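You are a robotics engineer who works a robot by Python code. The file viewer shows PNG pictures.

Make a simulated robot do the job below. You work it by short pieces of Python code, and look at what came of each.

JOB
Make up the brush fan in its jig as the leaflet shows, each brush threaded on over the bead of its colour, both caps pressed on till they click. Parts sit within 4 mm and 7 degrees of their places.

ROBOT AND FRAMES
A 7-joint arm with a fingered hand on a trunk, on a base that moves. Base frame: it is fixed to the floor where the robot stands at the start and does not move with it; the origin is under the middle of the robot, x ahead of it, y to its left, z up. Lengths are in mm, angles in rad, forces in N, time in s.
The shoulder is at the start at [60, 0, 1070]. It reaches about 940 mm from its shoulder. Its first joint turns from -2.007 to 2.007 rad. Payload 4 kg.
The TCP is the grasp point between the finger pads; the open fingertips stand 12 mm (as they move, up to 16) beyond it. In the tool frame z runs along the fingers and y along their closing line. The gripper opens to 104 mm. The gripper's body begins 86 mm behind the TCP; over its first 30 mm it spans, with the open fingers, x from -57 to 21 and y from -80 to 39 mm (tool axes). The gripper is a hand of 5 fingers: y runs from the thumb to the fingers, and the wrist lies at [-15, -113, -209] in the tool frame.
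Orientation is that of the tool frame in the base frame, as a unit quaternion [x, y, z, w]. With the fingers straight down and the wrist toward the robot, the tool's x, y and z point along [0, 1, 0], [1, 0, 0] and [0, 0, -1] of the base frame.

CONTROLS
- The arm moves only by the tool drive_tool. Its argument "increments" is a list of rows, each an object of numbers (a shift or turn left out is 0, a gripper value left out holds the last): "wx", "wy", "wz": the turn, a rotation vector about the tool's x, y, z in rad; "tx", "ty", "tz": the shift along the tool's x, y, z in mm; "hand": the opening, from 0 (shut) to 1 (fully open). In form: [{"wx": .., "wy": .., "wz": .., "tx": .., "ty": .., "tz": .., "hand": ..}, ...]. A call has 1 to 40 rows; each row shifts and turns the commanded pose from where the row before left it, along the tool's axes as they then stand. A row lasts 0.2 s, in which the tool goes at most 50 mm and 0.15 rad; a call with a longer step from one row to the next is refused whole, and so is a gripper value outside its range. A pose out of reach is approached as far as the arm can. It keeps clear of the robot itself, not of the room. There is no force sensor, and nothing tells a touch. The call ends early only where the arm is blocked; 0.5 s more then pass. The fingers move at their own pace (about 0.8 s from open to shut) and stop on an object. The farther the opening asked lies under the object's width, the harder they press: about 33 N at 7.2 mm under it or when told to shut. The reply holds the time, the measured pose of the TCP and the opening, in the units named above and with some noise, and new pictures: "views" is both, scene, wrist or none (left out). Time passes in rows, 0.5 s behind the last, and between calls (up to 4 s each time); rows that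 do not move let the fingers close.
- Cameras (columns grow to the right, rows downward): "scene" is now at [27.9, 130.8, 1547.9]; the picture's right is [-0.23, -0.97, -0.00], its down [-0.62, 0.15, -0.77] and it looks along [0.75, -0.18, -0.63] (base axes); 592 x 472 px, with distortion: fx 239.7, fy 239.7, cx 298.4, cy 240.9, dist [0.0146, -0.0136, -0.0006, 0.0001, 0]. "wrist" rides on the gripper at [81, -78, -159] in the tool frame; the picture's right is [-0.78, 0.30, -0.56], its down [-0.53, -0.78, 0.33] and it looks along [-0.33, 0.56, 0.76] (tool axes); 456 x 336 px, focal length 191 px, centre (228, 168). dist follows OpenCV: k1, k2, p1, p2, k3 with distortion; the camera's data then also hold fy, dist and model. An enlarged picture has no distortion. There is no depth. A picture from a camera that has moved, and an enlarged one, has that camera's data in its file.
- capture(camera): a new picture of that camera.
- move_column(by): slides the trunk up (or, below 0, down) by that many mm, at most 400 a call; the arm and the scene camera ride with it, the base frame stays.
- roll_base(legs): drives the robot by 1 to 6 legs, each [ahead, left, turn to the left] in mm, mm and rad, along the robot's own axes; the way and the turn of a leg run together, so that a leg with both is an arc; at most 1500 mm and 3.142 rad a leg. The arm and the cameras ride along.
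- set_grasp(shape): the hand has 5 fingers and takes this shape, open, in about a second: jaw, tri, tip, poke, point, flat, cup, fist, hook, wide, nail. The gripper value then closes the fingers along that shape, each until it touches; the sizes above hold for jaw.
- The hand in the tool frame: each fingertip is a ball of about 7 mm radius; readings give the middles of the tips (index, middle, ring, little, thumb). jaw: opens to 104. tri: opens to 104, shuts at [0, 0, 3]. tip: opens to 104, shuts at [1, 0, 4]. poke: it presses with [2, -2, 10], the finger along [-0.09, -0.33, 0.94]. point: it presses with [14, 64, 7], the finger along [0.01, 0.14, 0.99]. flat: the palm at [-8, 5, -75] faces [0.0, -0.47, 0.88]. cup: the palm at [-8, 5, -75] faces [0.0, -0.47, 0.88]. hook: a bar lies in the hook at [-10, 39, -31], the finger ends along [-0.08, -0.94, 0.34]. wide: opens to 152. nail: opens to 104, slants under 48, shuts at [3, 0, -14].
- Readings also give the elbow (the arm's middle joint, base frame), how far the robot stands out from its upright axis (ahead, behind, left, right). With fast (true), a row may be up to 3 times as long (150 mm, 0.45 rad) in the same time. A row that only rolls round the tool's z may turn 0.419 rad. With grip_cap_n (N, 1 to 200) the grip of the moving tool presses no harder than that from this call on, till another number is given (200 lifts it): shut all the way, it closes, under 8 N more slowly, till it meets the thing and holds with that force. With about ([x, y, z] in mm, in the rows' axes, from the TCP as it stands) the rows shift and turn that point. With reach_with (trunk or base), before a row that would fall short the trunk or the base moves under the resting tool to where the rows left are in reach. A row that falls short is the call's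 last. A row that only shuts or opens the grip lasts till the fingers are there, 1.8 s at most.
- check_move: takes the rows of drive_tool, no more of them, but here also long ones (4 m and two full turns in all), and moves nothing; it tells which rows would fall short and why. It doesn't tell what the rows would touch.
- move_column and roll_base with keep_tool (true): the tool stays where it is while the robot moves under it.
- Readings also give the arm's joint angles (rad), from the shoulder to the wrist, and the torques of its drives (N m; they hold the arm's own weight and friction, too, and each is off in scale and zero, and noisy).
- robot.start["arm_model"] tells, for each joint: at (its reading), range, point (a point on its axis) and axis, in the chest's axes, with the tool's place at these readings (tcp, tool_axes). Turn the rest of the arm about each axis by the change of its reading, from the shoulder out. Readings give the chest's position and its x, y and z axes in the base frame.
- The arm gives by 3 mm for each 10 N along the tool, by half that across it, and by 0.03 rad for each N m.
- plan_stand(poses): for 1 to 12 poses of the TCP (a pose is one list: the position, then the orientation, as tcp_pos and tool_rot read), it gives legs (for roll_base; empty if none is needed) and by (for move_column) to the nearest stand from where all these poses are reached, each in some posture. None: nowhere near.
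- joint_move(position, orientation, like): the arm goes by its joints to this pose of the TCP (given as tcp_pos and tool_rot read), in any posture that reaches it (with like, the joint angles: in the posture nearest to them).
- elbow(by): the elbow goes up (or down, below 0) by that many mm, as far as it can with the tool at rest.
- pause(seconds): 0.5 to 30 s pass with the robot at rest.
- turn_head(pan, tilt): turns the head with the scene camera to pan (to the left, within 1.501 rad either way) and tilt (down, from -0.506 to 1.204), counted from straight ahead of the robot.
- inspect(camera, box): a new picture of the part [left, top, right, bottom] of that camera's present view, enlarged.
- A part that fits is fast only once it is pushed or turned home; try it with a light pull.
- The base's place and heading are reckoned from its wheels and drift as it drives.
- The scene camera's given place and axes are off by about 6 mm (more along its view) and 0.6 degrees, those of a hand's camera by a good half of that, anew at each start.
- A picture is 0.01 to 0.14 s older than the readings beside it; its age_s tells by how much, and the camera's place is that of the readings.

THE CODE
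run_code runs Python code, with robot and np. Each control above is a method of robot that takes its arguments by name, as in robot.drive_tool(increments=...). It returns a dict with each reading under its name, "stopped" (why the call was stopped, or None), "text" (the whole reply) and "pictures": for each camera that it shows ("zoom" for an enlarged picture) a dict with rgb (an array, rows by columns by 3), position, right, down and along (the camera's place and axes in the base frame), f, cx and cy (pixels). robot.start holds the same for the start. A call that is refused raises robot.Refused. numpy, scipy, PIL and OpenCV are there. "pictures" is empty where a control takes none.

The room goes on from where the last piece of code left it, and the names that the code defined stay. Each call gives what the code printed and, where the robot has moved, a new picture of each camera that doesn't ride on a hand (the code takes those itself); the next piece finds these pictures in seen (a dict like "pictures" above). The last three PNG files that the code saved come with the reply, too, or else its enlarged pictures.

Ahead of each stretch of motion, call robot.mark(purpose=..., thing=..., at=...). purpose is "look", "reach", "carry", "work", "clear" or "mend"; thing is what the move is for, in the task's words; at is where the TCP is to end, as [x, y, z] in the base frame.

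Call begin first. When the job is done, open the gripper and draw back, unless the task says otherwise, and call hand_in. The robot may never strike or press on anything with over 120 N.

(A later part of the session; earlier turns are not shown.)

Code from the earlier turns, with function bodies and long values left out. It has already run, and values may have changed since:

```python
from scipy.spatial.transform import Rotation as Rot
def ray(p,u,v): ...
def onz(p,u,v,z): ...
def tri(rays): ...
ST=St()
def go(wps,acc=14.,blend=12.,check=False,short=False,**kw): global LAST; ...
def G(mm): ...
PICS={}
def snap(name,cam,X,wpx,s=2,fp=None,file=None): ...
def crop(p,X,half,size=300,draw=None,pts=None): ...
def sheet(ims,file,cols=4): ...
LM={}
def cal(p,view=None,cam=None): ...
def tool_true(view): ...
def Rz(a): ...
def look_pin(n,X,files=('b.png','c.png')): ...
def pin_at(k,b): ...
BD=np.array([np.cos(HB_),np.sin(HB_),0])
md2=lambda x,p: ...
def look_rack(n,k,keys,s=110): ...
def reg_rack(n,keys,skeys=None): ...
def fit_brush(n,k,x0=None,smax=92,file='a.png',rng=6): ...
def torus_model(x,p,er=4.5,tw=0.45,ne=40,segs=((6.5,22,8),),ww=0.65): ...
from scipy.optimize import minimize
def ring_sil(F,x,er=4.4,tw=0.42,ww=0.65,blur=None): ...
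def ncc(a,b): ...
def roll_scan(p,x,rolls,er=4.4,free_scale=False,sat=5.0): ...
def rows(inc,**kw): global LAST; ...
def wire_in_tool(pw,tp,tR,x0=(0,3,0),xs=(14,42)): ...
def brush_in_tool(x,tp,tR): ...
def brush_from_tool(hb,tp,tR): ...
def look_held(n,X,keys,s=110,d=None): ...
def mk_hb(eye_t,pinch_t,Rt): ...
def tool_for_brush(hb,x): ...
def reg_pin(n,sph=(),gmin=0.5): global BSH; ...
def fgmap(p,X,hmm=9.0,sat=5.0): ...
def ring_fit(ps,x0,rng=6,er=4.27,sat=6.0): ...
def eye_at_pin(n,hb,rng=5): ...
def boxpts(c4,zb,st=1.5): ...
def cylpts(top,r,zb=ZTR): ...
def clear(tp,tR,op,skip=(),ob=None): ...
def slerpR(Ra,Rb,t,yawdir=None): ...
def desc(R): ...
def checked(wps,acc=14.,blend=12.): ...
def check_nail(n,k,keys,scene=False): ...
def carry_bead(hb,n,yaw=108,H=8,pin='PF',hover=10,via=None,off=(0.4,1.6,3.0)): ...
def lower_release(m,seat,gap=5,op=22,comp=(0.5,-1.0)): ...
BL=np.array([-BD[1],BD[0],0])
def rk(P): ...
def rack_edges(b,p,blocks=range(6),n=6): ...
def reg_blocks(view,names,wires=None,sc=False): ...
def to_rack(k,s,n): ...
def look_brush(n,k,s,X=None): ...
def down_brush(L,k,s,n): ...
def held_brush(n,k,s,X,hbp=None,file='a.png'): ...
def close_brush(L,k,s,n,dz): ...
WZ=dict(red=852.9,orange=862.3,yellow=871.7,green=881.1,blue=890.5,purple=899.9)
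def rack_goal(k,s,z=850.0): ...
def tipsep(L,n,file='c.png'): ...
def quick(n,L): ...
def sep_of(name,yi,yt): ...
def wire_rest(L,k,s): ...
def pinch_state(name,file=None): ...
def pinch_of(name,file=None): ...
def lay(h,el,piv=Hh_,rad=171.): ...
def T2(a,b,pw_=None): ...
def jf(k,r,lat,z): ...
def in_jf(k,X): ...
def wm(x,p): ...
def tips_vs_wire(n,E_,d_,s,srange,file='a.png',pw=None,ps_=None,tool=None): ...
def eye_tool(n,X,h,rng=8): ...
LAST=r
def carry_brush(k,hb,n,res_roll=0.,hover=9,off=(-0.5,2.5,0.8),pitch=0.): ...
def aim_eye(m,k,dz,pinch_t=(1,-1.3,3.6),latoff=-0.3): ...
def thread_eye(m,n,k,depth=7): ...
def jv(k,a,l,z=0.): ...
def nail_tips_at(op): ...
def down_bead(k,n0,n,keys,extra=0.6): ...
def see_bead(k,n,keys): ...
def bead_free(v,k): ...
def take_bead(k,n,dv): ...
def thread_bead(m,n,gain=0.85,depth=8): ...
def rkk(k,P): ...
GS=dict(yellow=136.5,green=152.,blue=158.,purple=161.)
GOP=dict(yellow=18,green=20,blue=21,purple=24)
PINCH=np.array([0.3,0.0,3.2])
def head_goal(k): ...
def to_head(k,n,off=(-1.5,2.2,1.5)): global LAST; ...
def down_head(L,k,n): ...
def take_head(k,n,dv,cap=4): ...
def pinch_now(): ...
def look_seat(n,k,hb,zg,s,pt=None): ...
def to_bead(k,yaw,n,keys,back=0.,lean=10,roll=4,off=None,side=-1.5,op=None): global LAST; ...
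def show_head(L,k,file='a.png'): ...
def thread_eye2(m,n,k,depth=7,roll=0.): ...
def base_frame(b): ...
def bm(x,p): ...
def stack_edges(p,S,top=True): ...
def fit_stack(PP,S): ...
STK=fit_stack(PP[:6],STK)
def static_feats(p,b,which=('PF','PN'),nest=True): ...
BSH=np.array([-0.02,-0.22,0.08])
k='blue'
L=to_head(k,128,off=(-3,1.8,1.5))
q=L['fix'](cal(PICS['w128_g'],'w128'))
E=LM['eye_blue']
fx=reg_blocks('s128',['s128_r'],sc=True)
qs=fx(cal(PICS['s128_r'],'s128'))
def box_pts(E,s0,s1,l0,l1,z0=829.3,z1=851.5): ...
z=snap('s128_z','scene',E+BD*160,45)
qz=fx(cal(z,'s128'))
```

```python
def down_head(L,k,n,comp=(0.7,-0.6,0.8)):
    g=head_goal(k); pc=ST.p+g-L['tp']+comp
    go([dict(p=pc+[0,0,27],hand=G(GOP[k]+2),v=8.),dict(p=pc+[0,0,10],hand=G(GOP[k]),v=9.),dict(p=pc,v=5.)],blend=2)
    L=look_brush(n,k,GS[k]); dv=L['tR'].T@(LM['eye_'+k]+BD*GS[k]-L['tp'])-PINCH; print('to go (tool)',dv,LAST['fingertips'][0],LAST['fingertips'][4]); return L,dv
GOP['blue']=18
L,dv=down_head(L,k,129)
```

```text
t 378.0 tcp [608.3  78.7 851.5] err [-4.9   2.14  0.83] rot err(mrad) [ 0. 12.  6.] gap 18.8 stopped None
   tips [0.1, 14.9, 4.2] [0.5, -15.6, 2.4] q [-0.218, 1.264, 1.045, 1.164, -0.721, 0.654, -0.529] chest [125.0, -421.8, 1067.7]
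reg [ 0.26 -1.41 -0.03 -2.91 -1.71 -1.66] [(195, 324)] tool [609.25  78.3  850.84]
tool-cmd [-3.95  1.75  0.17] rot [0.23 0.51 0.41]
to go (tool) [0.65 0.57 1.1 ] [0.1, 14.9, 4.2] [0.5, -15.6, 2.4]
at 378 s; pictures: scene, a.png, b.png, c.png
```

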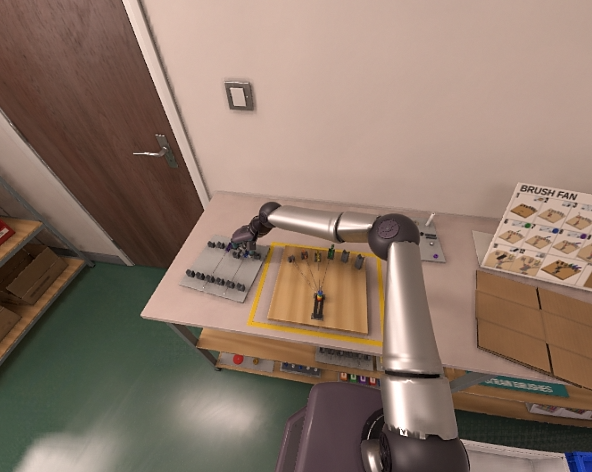

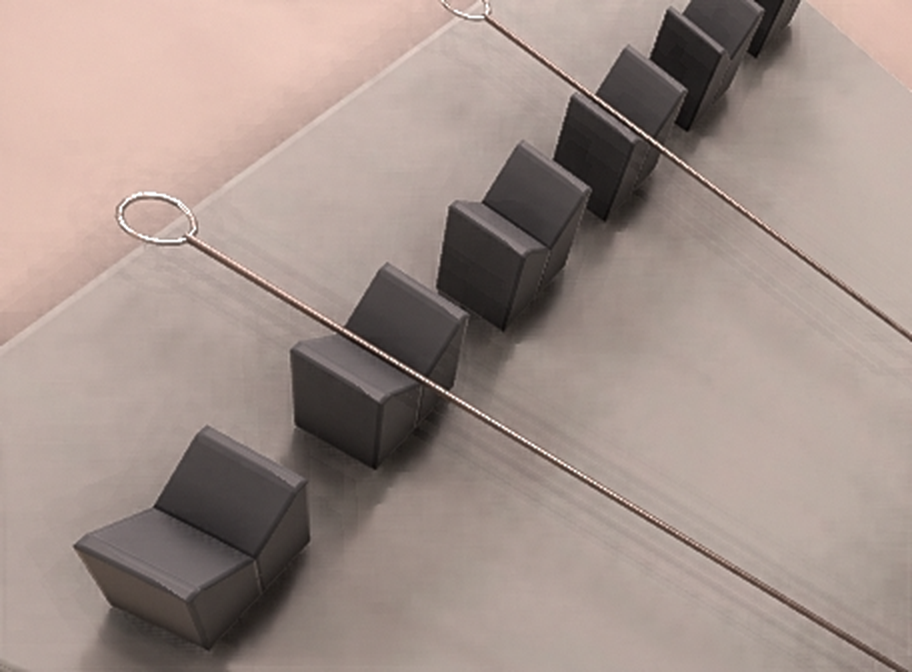

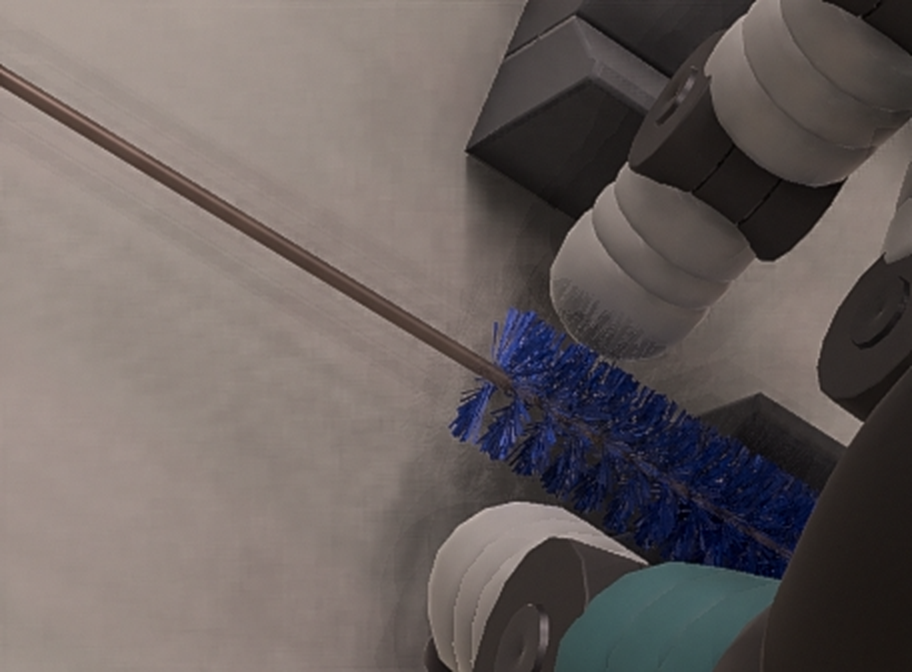

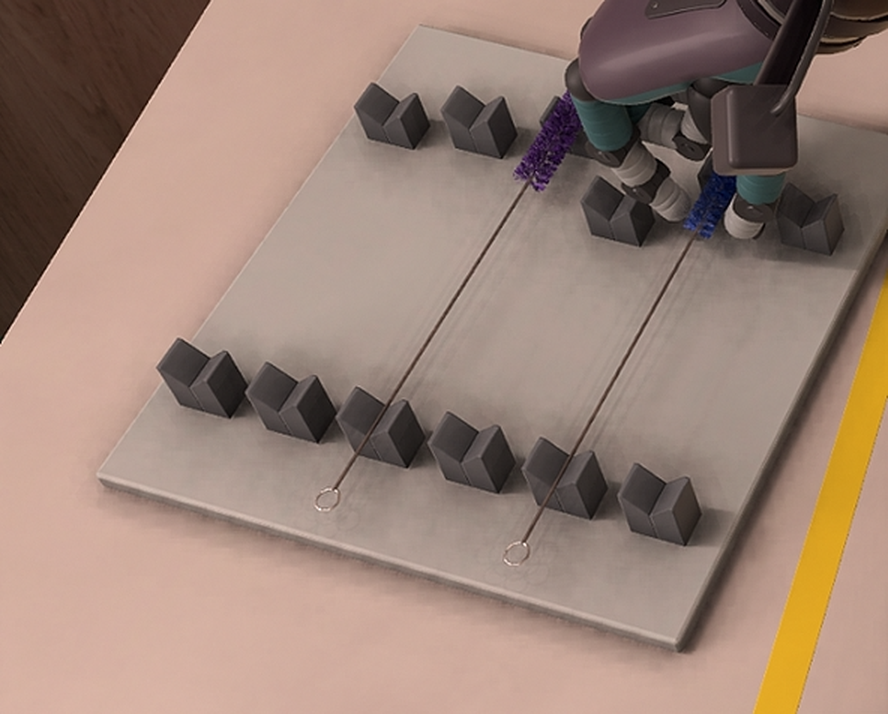

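```python
hb=take_head(k,130,np.array([0.2,0.4,1.0])); print(hb[0],pinch_now())
```

```text
t 379.7 tcp [607.3  79.2 851.6] err [-5.71  2.24  1.93] rot err(mrad) [ 0. 12.  6.] gap 7.6 stopped None
   tips [0.9, 9.7, 4.0] [-0.9, -10.8, 3.0] q [-0.218, 1.265, 1.044, 1.166, -0.721, 0.651, -0.527] chest [125.0, -421.8, 1067.7]
[[0.9, 9.7, 4.0], [-7.6, -3.1, -53.7], [-24.4, -7.4, -61.7], [-35.5, -8.1, -65.7], [-0.9, -10.8, 3.0]]
t 381.0 tcp [609.3  78.8 872.9] err [-3.71  1.84  1.23] rot err(mrad) [ 0. 12.  6.] gap 7.5 stopped None
   tips [0.9, 9.7, 4.0] [-0.9, -10.8, 3.0] q [-0.209, 1.25, 1.082, 1.161, -0.742, 0.689, -0.508] chest [124.5, -422.0, 1071.3]
ring [451.02  82.2  868.11] roll 19.2 ncc [np.float64(0.55), np.float64(0.6)] rays [0.62, 0.62]
t 381.0 eye in tool [158.03  -1.42   5.73] on the plane z=5 [157.67  -1.76]
[158.03  -1.42   5.73] [ 0.  -0.   3.4]
at 381 s; pictures: scene, a.png, b.png, c.png
```

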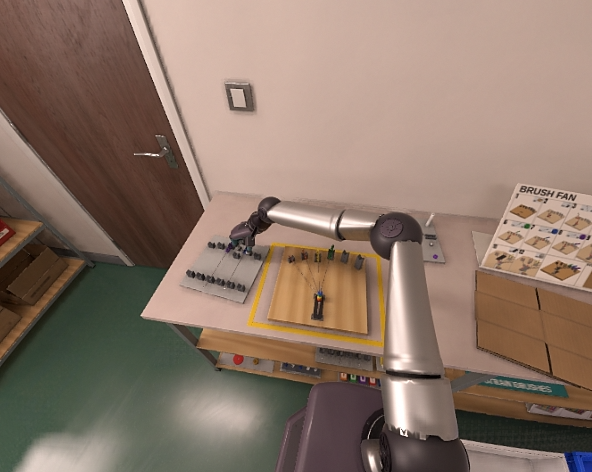

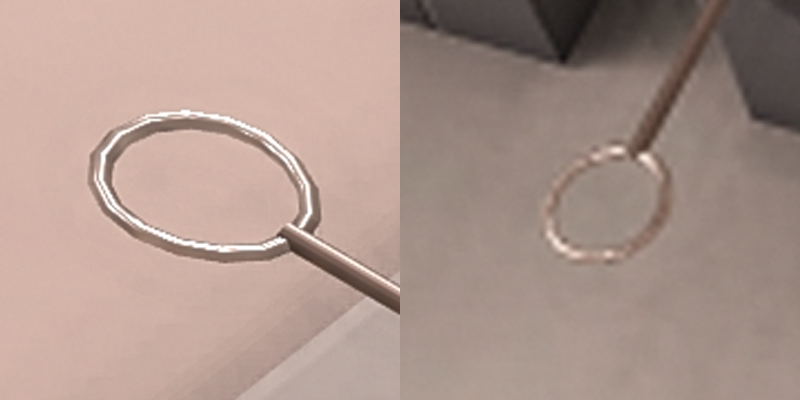

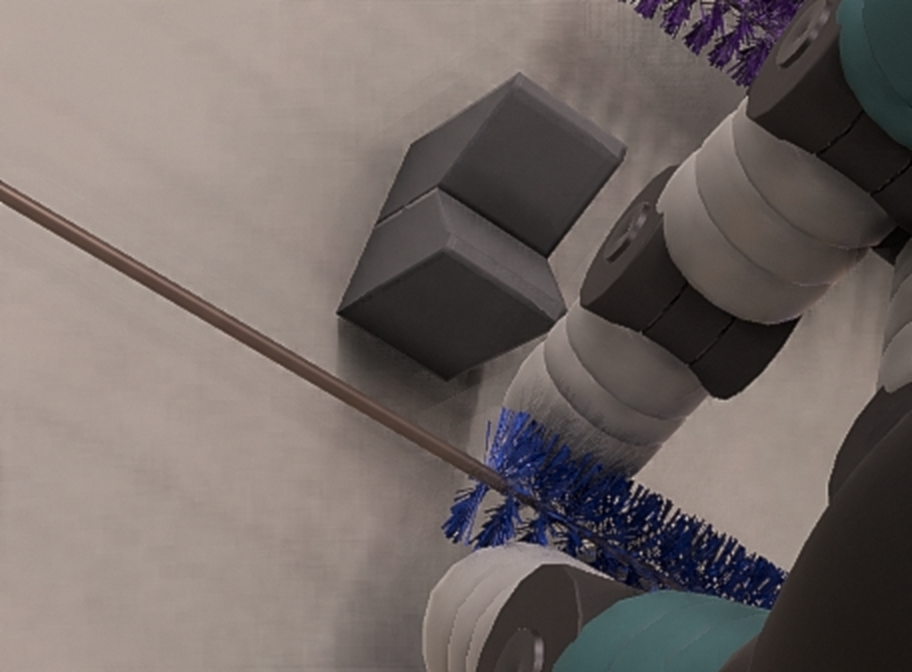

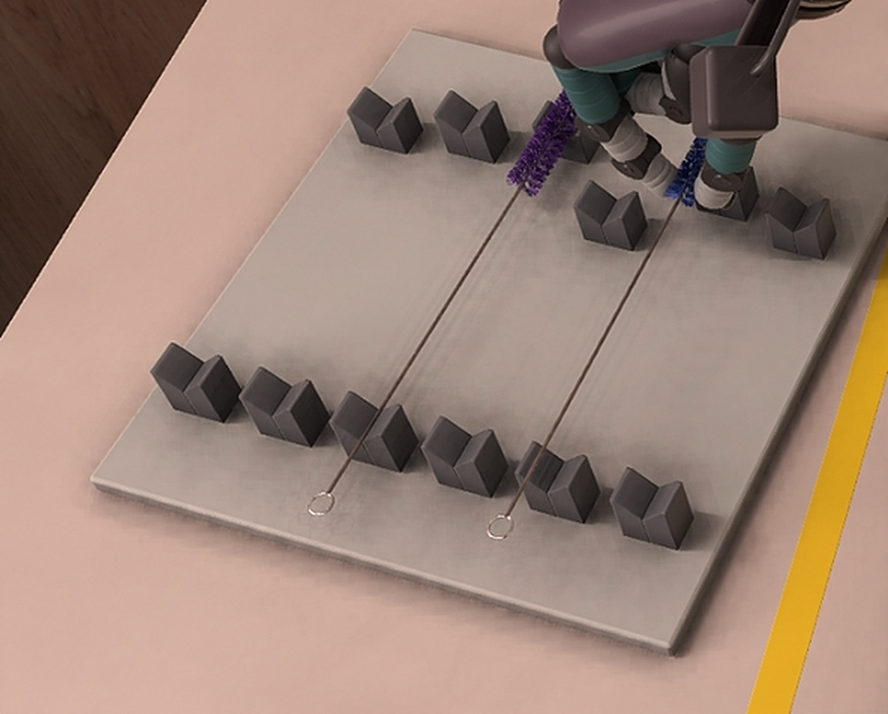

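```python
def roll_scan(n,suffix,x0,rolls=range(-20,21,4)):
    p=cal(PICS['w%d_%s'%(n,suffix)],'w%d'%n); F=fgmap(p,x0[:3],6.5,6.0); out=[]
    for r in rolls:
        def f(v): return -ncc(ring_sil(F,np.r_[x0[:3]+v[0]*p['right']+v[1]*p['down'],x0[3:5],np.radians(r)],4.27),F['fg'])
        s=minimize(f,[0,0.],method='Nelder-Mead',options=dict(xatol=0.02,fatol=5e-4,initial_simplex=[[0,0],[.3,0],[0,.3]])); out.append((r,round(-s.fun,3)))
    print(out); return max(out,key=lambda t:t[1])[0]
tp,tR=tool_true('w130'); x0=brush_from_tool(hb,tp,tR); r=roll_scan(130,'e',x0)
roll_scan(116,'e',np.r_[453.9,237.51,869.2,np.radians(-1.7),0,0])
```

```text
[(-20, np.float64(0.618)), (-16, np.float64(0.728)), (-12, np.float64(0.838)), (-8, np.float64(0.916)), (-4, np.float64(0.953)), (0, np.float64(0.95)), (4, np.float64(0.918)), (8, np.float64(0.872)), (12, np.float64(0.823)), (16, np.float64(0.776)), (20, np.float64(0.737))]
[(-20, np.float64(0.56)), (-16, np.float64(0.654)), (-12, np.float64(0.769)), (-8, np.float64(0.861)), (-4, np.float64(0.913)), (0, np.float64(0.915)), (4, np.float64(0.879)), (8, np.float64(0.827)), (12, np.float64(0.773)), (16, np.float64(0.724)), (20, np.float64(0.683))]
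at 381 s; pictures: none, as the robot has not moved
```

```python
x0[5]=np.radians(-2); hb=brush_in_tool(x0,tp,tR); hb=mk_hb(hb[0],pinch_now(),hb[1]); WZ['blue']=889.6; WZ['purple']=898.8
if carry_brush(k,hb,131,hover=7,off=(-0.5,1.0,1.5)): m=eye_at_pin(131,hb,rng=10); print(in_jf(k,m['tp']+m['tR']@pinch_now())); roll_scan(131,'g',brush_from_tool(brush_in_tool(m['x'],m['tp'],m['tR']),*tool_true('w131')))
```

```text
tool at jig [ 659.46 -262.87  931.23] (71.88315815154252, array([ 0.87, -2.14, -0.03]))
17 rows: every row is in reach
t 384.4 tcp [ 659.9 -260.8  929.1] err [-0.06  3.07 -0.63] rot err(mrad) [ 1. 13.  9.] gap 7.5 stopped None
   tips [0.9, 9.7, 4.0] [-0.9, -10.8, 3.0] q [0.731, 1.063, 1.29, 1.689, -0.606, 0.7, -0.714] chest [123.8, -423.7, 1069.0]
reg [-0.87  2.04 -3.88  0.37 -1.1   0.92  0.02 -0.32 -0.01  0.13 -0.15  0.1 ] [(31, 224), (101, 224), (121, 224), (181, 224)] tool-cmd [0.76 0.86 3.1 ]
ring [ 508.52 -214.02  927.45] roll 2.2 ncc [np.float64(0.81), np.float64(0.4)] rays [0.02, 0.02]
eye - pin tip [-0.4   0.9   6.62] eye in tool [159.69   0.5    9.44] expected [158.03  -1.42   5.73]
[159.14   0.19 929.43]
[(-20, np.float64(0.421)), (-16, np.float64(0.478)), (-12, np.float64(0.582)), (-8, np.float64(0.682)), (-4, np.float64(0.756)), (0, np.float64(0.797)), (4, np.float64(0.807)), (8, np.float64(0.799)), (12, np.float64(0.782)), (16, np.float64(0.763)), (20, np.float64(0.745))]
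at 384 s; pictures: scene, b.png, c.png, a.png
```

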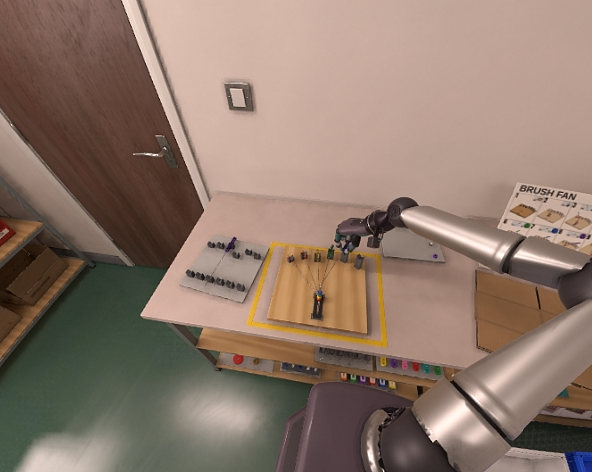

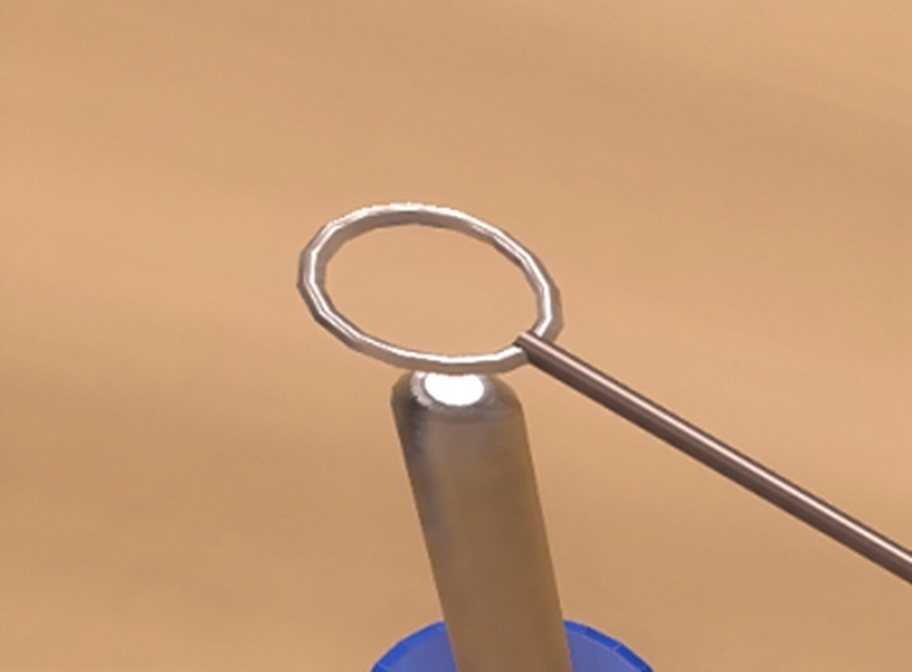

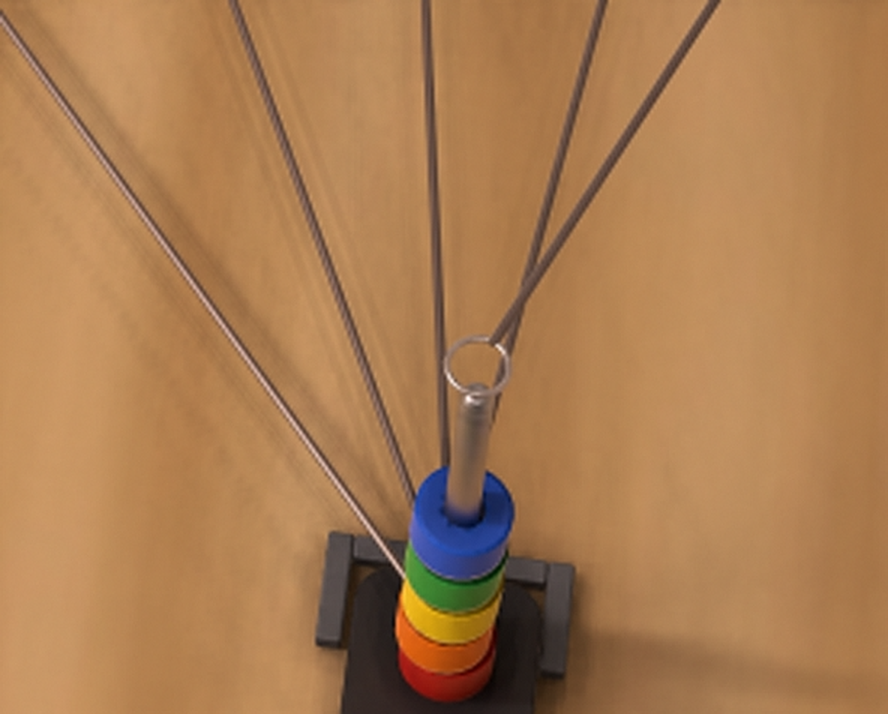

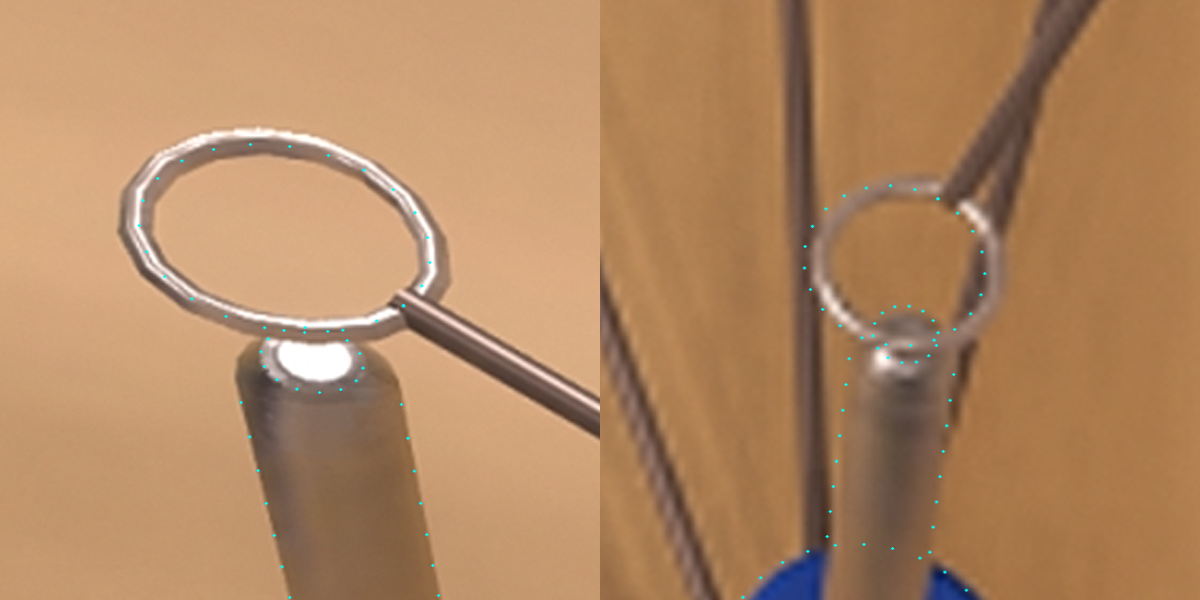

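```python
m['x'][:3]+=np.array([0.25,-0.49,0.83])*1.2
m=thread_eye2(m,132,k)
```

```text
turn [ 0.11  0.34 -0.08]
t 385.7 tcp [ 657.1 -263.1  912.5] err [-2.91  1.3  -1.63] rot err(mrad) [ 4. 10. 12.] gap 8.7 stopped None
   tips [0.9, 9.7, 4.0] [0.9, -11.3, 2.2] q [0.731, 1.087, 1.267, 1.7, -0.616, 0.674, -0.726] chest [123.8, -423.7, 1069.0]
reg [-1.45  2.24 -2.43 -1.71  0.29  0.65  0.03 -0.27 -0.2   0.04 -0.14  0.1 ] [(36, 224), (113, 224), (122, 224), (183, 224)] tool-cmd [-0.54 -0.92  2.72]
ring [ 509.85 -214.6   916.12] roll -29.0 ncc [np.float64(0.32), np.float64(0.35)] rays [0.28, 0.28]
eye - pin tip [ 1.02  0.3  -4.71] eye in tool [157.86   3.11   5.62] expected [159.25   0.07   8.42]
pinch in the V frame [157.84  -2.61 913.47]
at 386 s; pictures: scene, b.png, c.png, a.png
```

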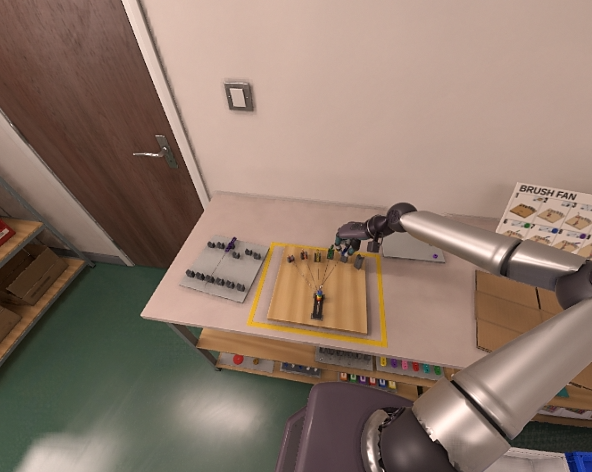

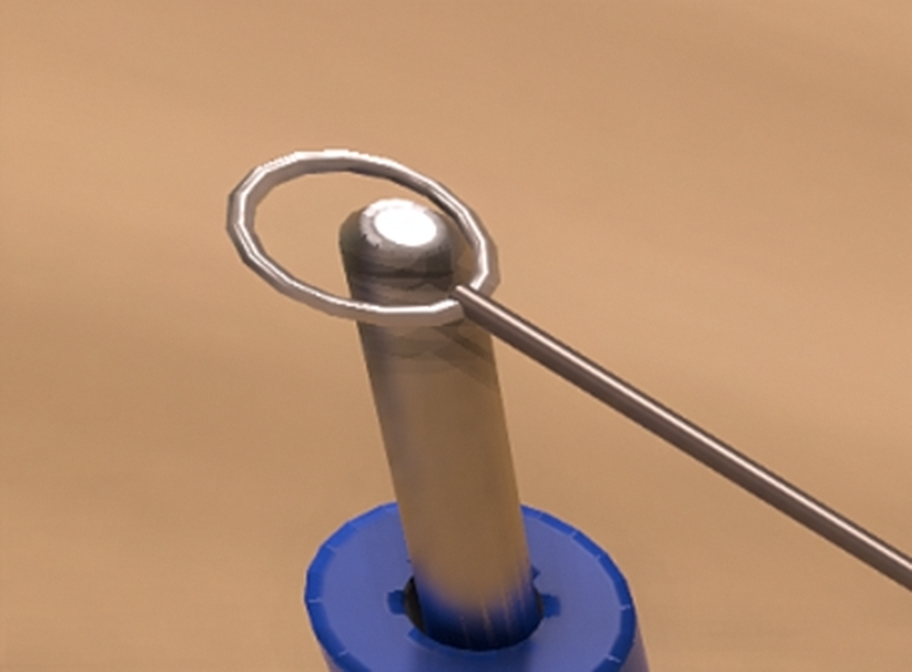

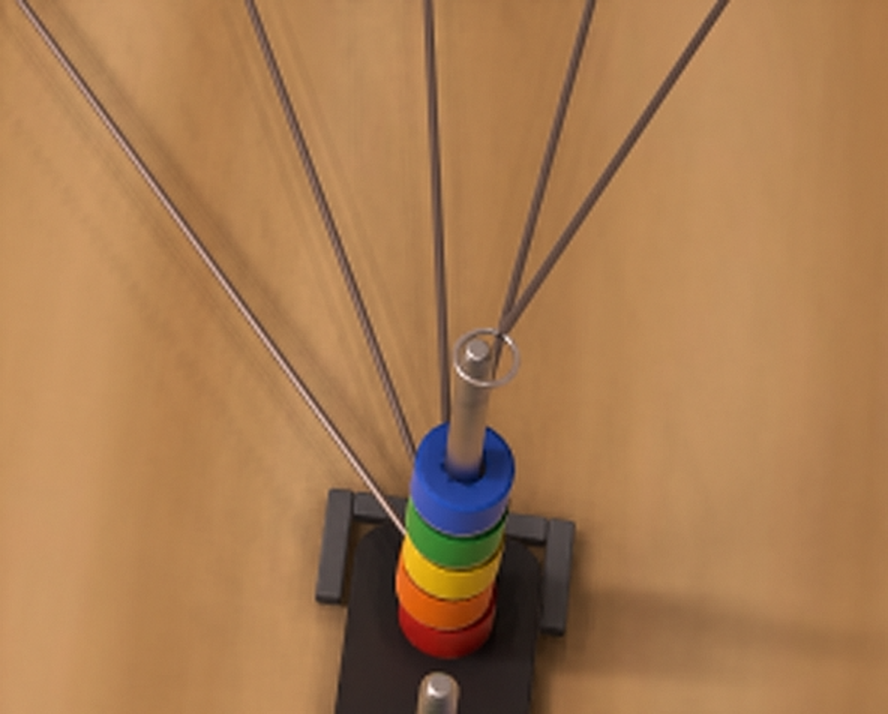

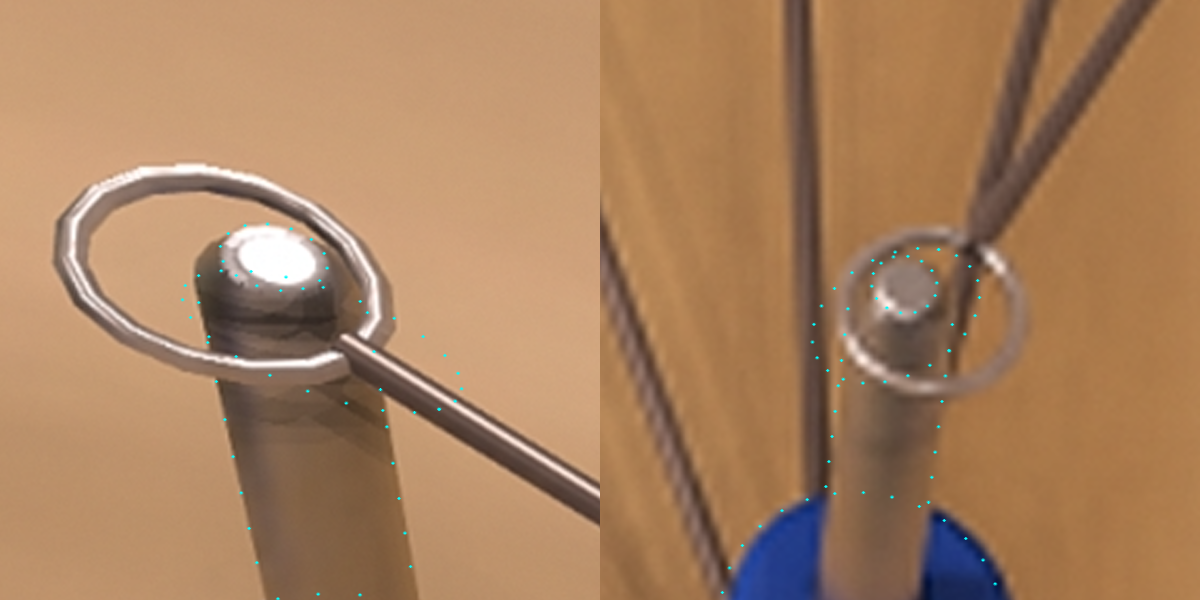

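```python
def eye_manual(ps,uvs):
    X,e=tri([ray(p,u,v) for p,(u,v) in zip(ps,uvs)]); return X,e
ps=m['ps']
X,e=eye_manual(ps[:2],[(362/2,238/2),(487/1.5,358/1.5)]); T_,e2=eye_manual(ps[:2],[(403/2,222/2),(477/1.5,350/1.5)])
print('eye',X,e,'tip',T_,e2,'eye-tip',X-T_,'model tip',m['pin'])
print('eye in tool',m['tR'].T@(X-m['tp']))
```

```text
eye [ 507.79 -216.58  920.73] [0.14, 0.14] tip [ 508.71 -214.96  920.72] [0.22, 0.22] eye-tip [-0.92 -1.62  0.01] model tip [ 508.83 -214.9   920.83]
eye in tool [159.37   0.8    0.95]
at 386 s; pictures: none, as the robot has not moved
```

```python
pcn=m['tp']+m['tR']@pinch_now(); d=T_-X; d[2]=0
ge=T_+[0,0,-7.5]; v=pcn-X; Lg=np.linalg.norm(v); gv=jf(k,Lg,-0.6,ge[2])-ge; w=np.cross(v/Lg,gv/np.linalg.norm(gv)); dR=Rot.from_rotvec(w).as_matrix(); print(np.degrees(w))
pc=ST.p+ge+dR@(m['tp']-X)-m['tp']; Rc=dR@ST.R
x0=np.r_[X,m['x'][3],np.radians(-2.6),0]; hbB=brush_in_tool(x0,m['tp'],m['tR'])
go([dict(p=ST.p+d*1.1,v=1.5),dict(p=pc,R=Rc,v=1.0)],blend=0.2)
look_pin(133,m['pin']+[0,0,-5]); m=eye_at_pin(133,hbB,rng=3); print('pinch in the V frame',in_jf(k,m['tp']+m['tR']@pinch_now()))
```

```text
[-0.8  -2.5   0.07]
t 389.7 tcp [ 659.4 -259.2  913.8] err [-1.61  3.41 -0.12] rot err(mrad) [ 6. 11.  8.] gap 8.7 stopped None
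   tips [0.9, 9.7, 4.0] [0.9, -11.3, 2.2] q [0.728, 1.061, 1.255, 1.728, -0.639, 0.623, -0.716] chest [123.7, -423.6, 1069.0]
reg [-0.55  2.07 -1.77  0.96 -0.9   0.96 -0.13 -0.31 -0.23  0.13 -0.12  0.11] [(37, 224), (114, 224), (128, 224), (175, 224)] tool-cmd [-0.4  -0.33  2.74]
ring [ 508.71 -215.66  906.18] roll -1.3 ncc [np.float64(0.49), np.float64(0.37)] rays [0.86, 0.86]
eye - pin tip [ -0.21  -0.78 -14.65] eye in tool [159.23  -1.36   7.84] expected [159.37   0.8    0.95]
pinch in the V frame [158.27  -0.04 913.24]
at 390 s; pictures: scene, b.png, c.png, a.png
```

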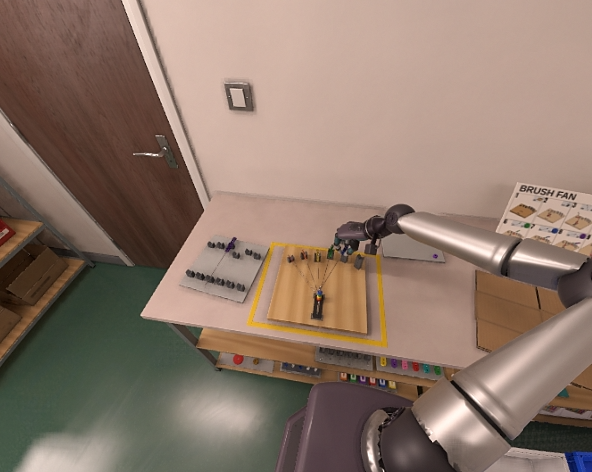

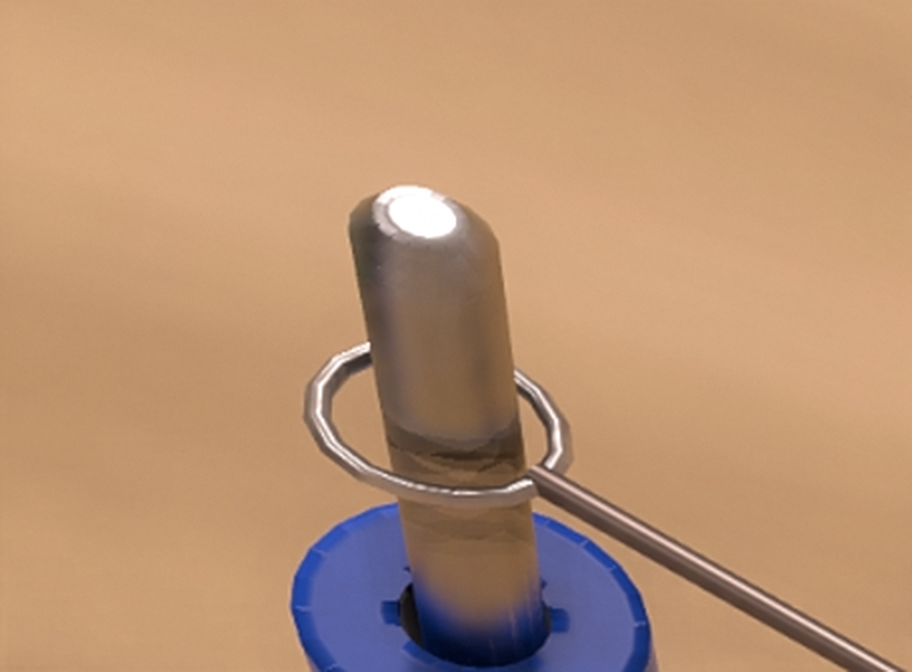

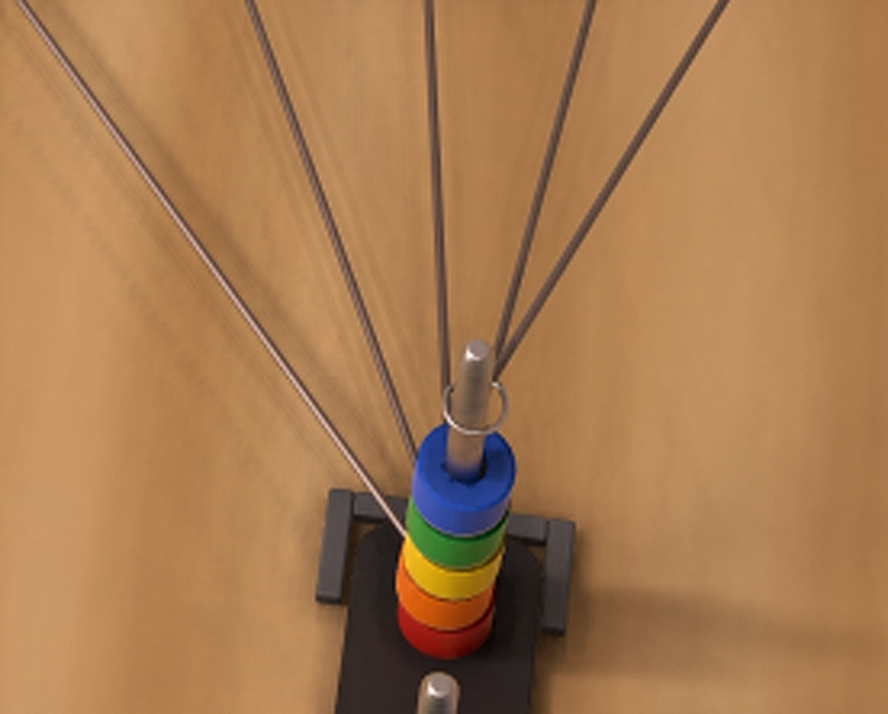

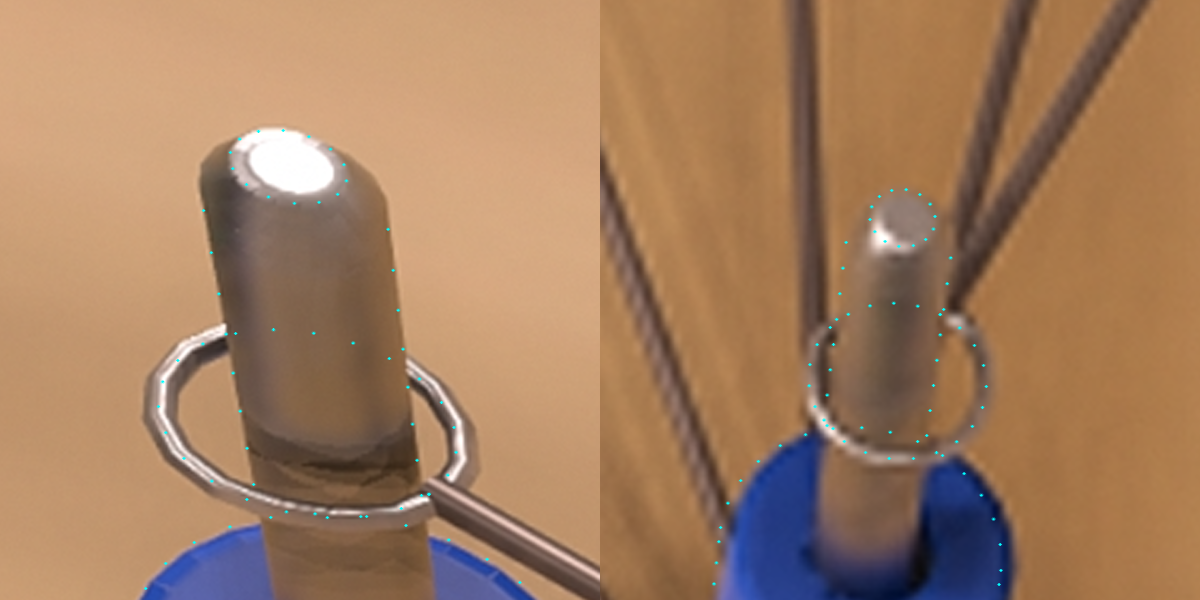

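```python
def level_to(m,k,z,lat=-0.6,eoff=(0,0)):
    X=m['x'][:3]; pcn=m['tp']+m['tR']@pinch_now(); ge=np.r_[m['pin'][:2]+eoff,z]; v=pcn-X; Lg=np.linalg.norm(v); gv=jf(k,Lg,lat,z)-ge
    w=np.cross(v/Lg,gv/np.linalg.norm(gv)); dR=Rot.from_rotvec(w).as_matrix(); print('turn',np.degrees(w)); return ST.p+ge+dR@(m['tp']-X)-m['tp'],dR@ST.R
hbB=brush_in_tool(m['x'],m['tp'],m['tR']); pc,Rc=level_to(m,k,WZ[k]+9,lat=-0.8,eoff=(0,-0.4))
go(dict(p=pc,R=Rc,v=6.),acc=6)
q=look_seat(134,k,hbB,WZ[k]+9,GS[k])
```

```text
turn [ 0.78  2.43 -0.43]
t 390.9 tcp [ 658.9 -260.9  898.6] err [-2.25  2.56 -0.64] rot err(mrad) [-2. 11.  9.] gap 8.7 stopped None
   tips [0.9, 9.7, 4.0] [0.9, -11.3, 2.2] q [0.709, 1.096, 1.23, 1.705, -0.632, 0.635, -0.717] chest [123.8, -423.6, 1069.0]
reg [-1.45  2.17 -1.78 -1.04  0.27  1.2  -0.09 -0.32 -0.07  0.13 -0.13  0.15] [(41, 224), (126, 224), (126, 224), (173, 224)] tool-cmd [-0.72  0.68  1.88]
ring [ 508.32 -215.17  897.3 ] roll 1.1 ncc [np.float64(0.41), np.float64(0.4)] rays [0.05, 0.05]
eye [ -0.47  -0.49 897.3 ] pinch [157.92   0.02 897.74] wire at the pinch [  2.43 895.48] [(16, 16), (13, 16)] seat 889.6
at 391 s; pictures: scene, b.png, a.png, c.png
```

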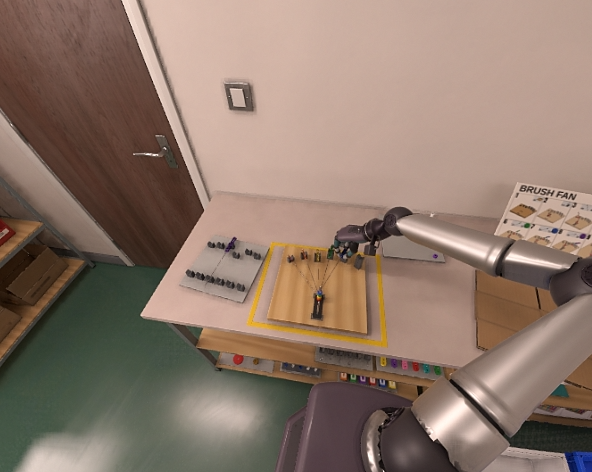

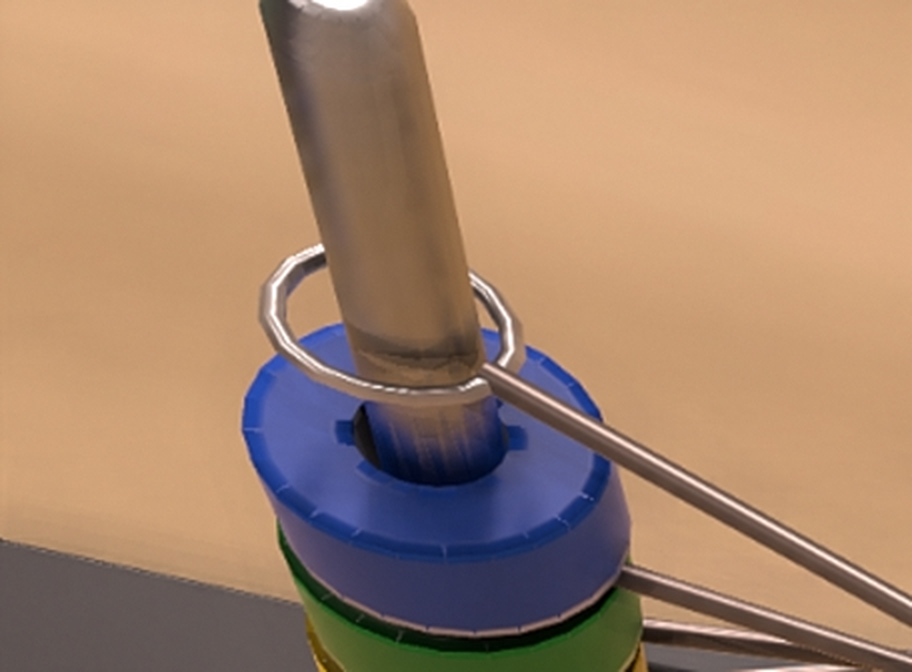

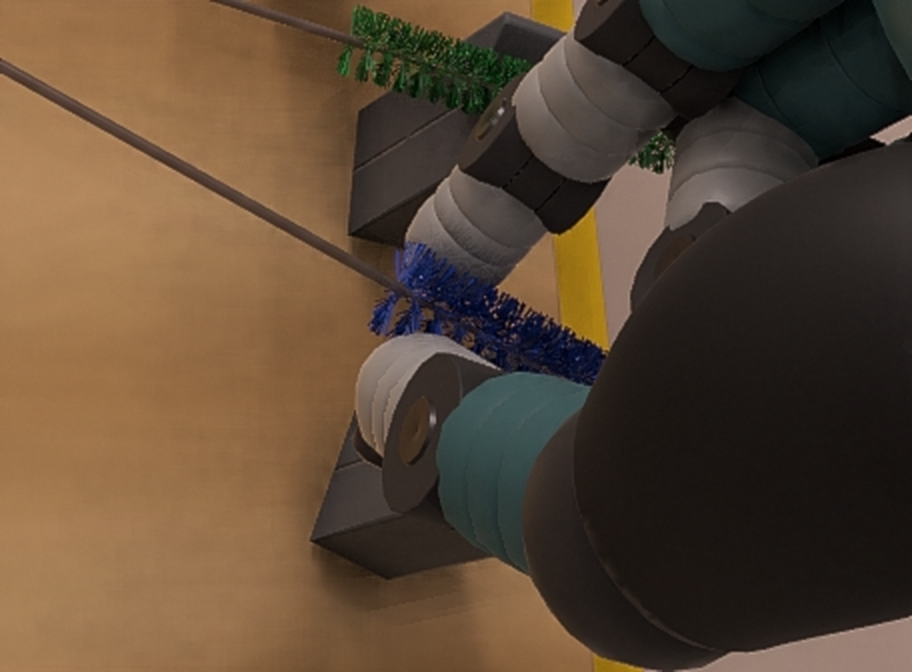

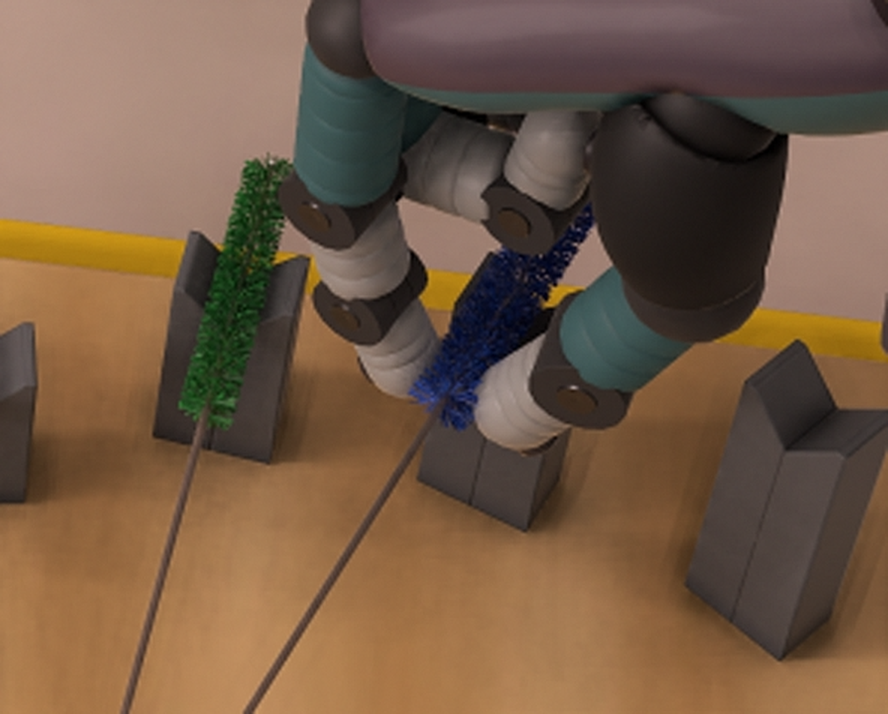

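```python
def seat_brush(q,k,dlat,dz,op):
    X=q['x'][:3]; dR=Rz(dlat/GS[k]); pc=ST.p+(X+dR@(q['tp']-X)-q['tp'])+[0,0,dz]
    go(dict(p=pc,R=dR@ST.R,v=3.)); robot.mark(purpose='clear',thing=k+' brush',at=[round(float(v),1) for v in ST.p])
    g=LAST['gap'] if 'gap' in LAST else 8
    rows([dict(hand=G(o)) for o in np.linspace(op-11,op,4)])
seat_brush(q,k,-2.0,-5.4,20)
q=look_seat(135,k,hbB,WZ[k]+0.5,GS[k])
```

```text
t 391.7 tcp [ 658.6 -262.2  895. ] err [-1.94  3.18  1.16] rot err(mrad) [-2. 11. 11.] gap 8.7 stopped None
   tips [0.9, 9.7, 4.0] [0.9, -11.3, 2.2] q [0.712, 1.1, 1.22, 1.712, -0.635, 0.621, -0.714] chest [123.8, -423.7, 1069.0]
t 393.5 tcp [ 658.6 -262.5  894.7] err [-1.94  2.88  0.86] rot err(mrad) [-2. 11. 11.] gap 22.2 stopped None
   tips [0.8, 18.2, 3.7] [-0.6, -17.9, 3.1] q [0.712, 1.1, 1.22, 1.712, -0.635, 0.621, -0.714] chest [123.8, -423.6, 1069.0]
[[0.8, 18.2, 3.7], [-9.1, -3.1, -48.7], [-25.3, -7.2, -55.8], [-35.6, -8.8, -61.0], [-0.6, -17.9, 3.1]]
reg [-1.68  1.47 -2.89 -2.    1.24  2.67  0.05 -0.23 -0.23  0.03 -0.23  0.15] [(44, 224), (142, 224), (119, 224), (181, 224)] tool-cmd [-0.63  0.17  2.1 ]
ring [ 508.87 -215.57  889.44] roll 4.4 ncc [np.float64(0.42), np.float64(0.35)] rays [0.07, 0.07]
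eye [  0.24  -0.59 889.44] pinch [159.05  -1.4  892.57] wire at the pinch [  0.12 889.36] [(16, 16), (12, 16)] seat 889.6
at 394 s; pictures: scene, b.png, a.png, c.png
```

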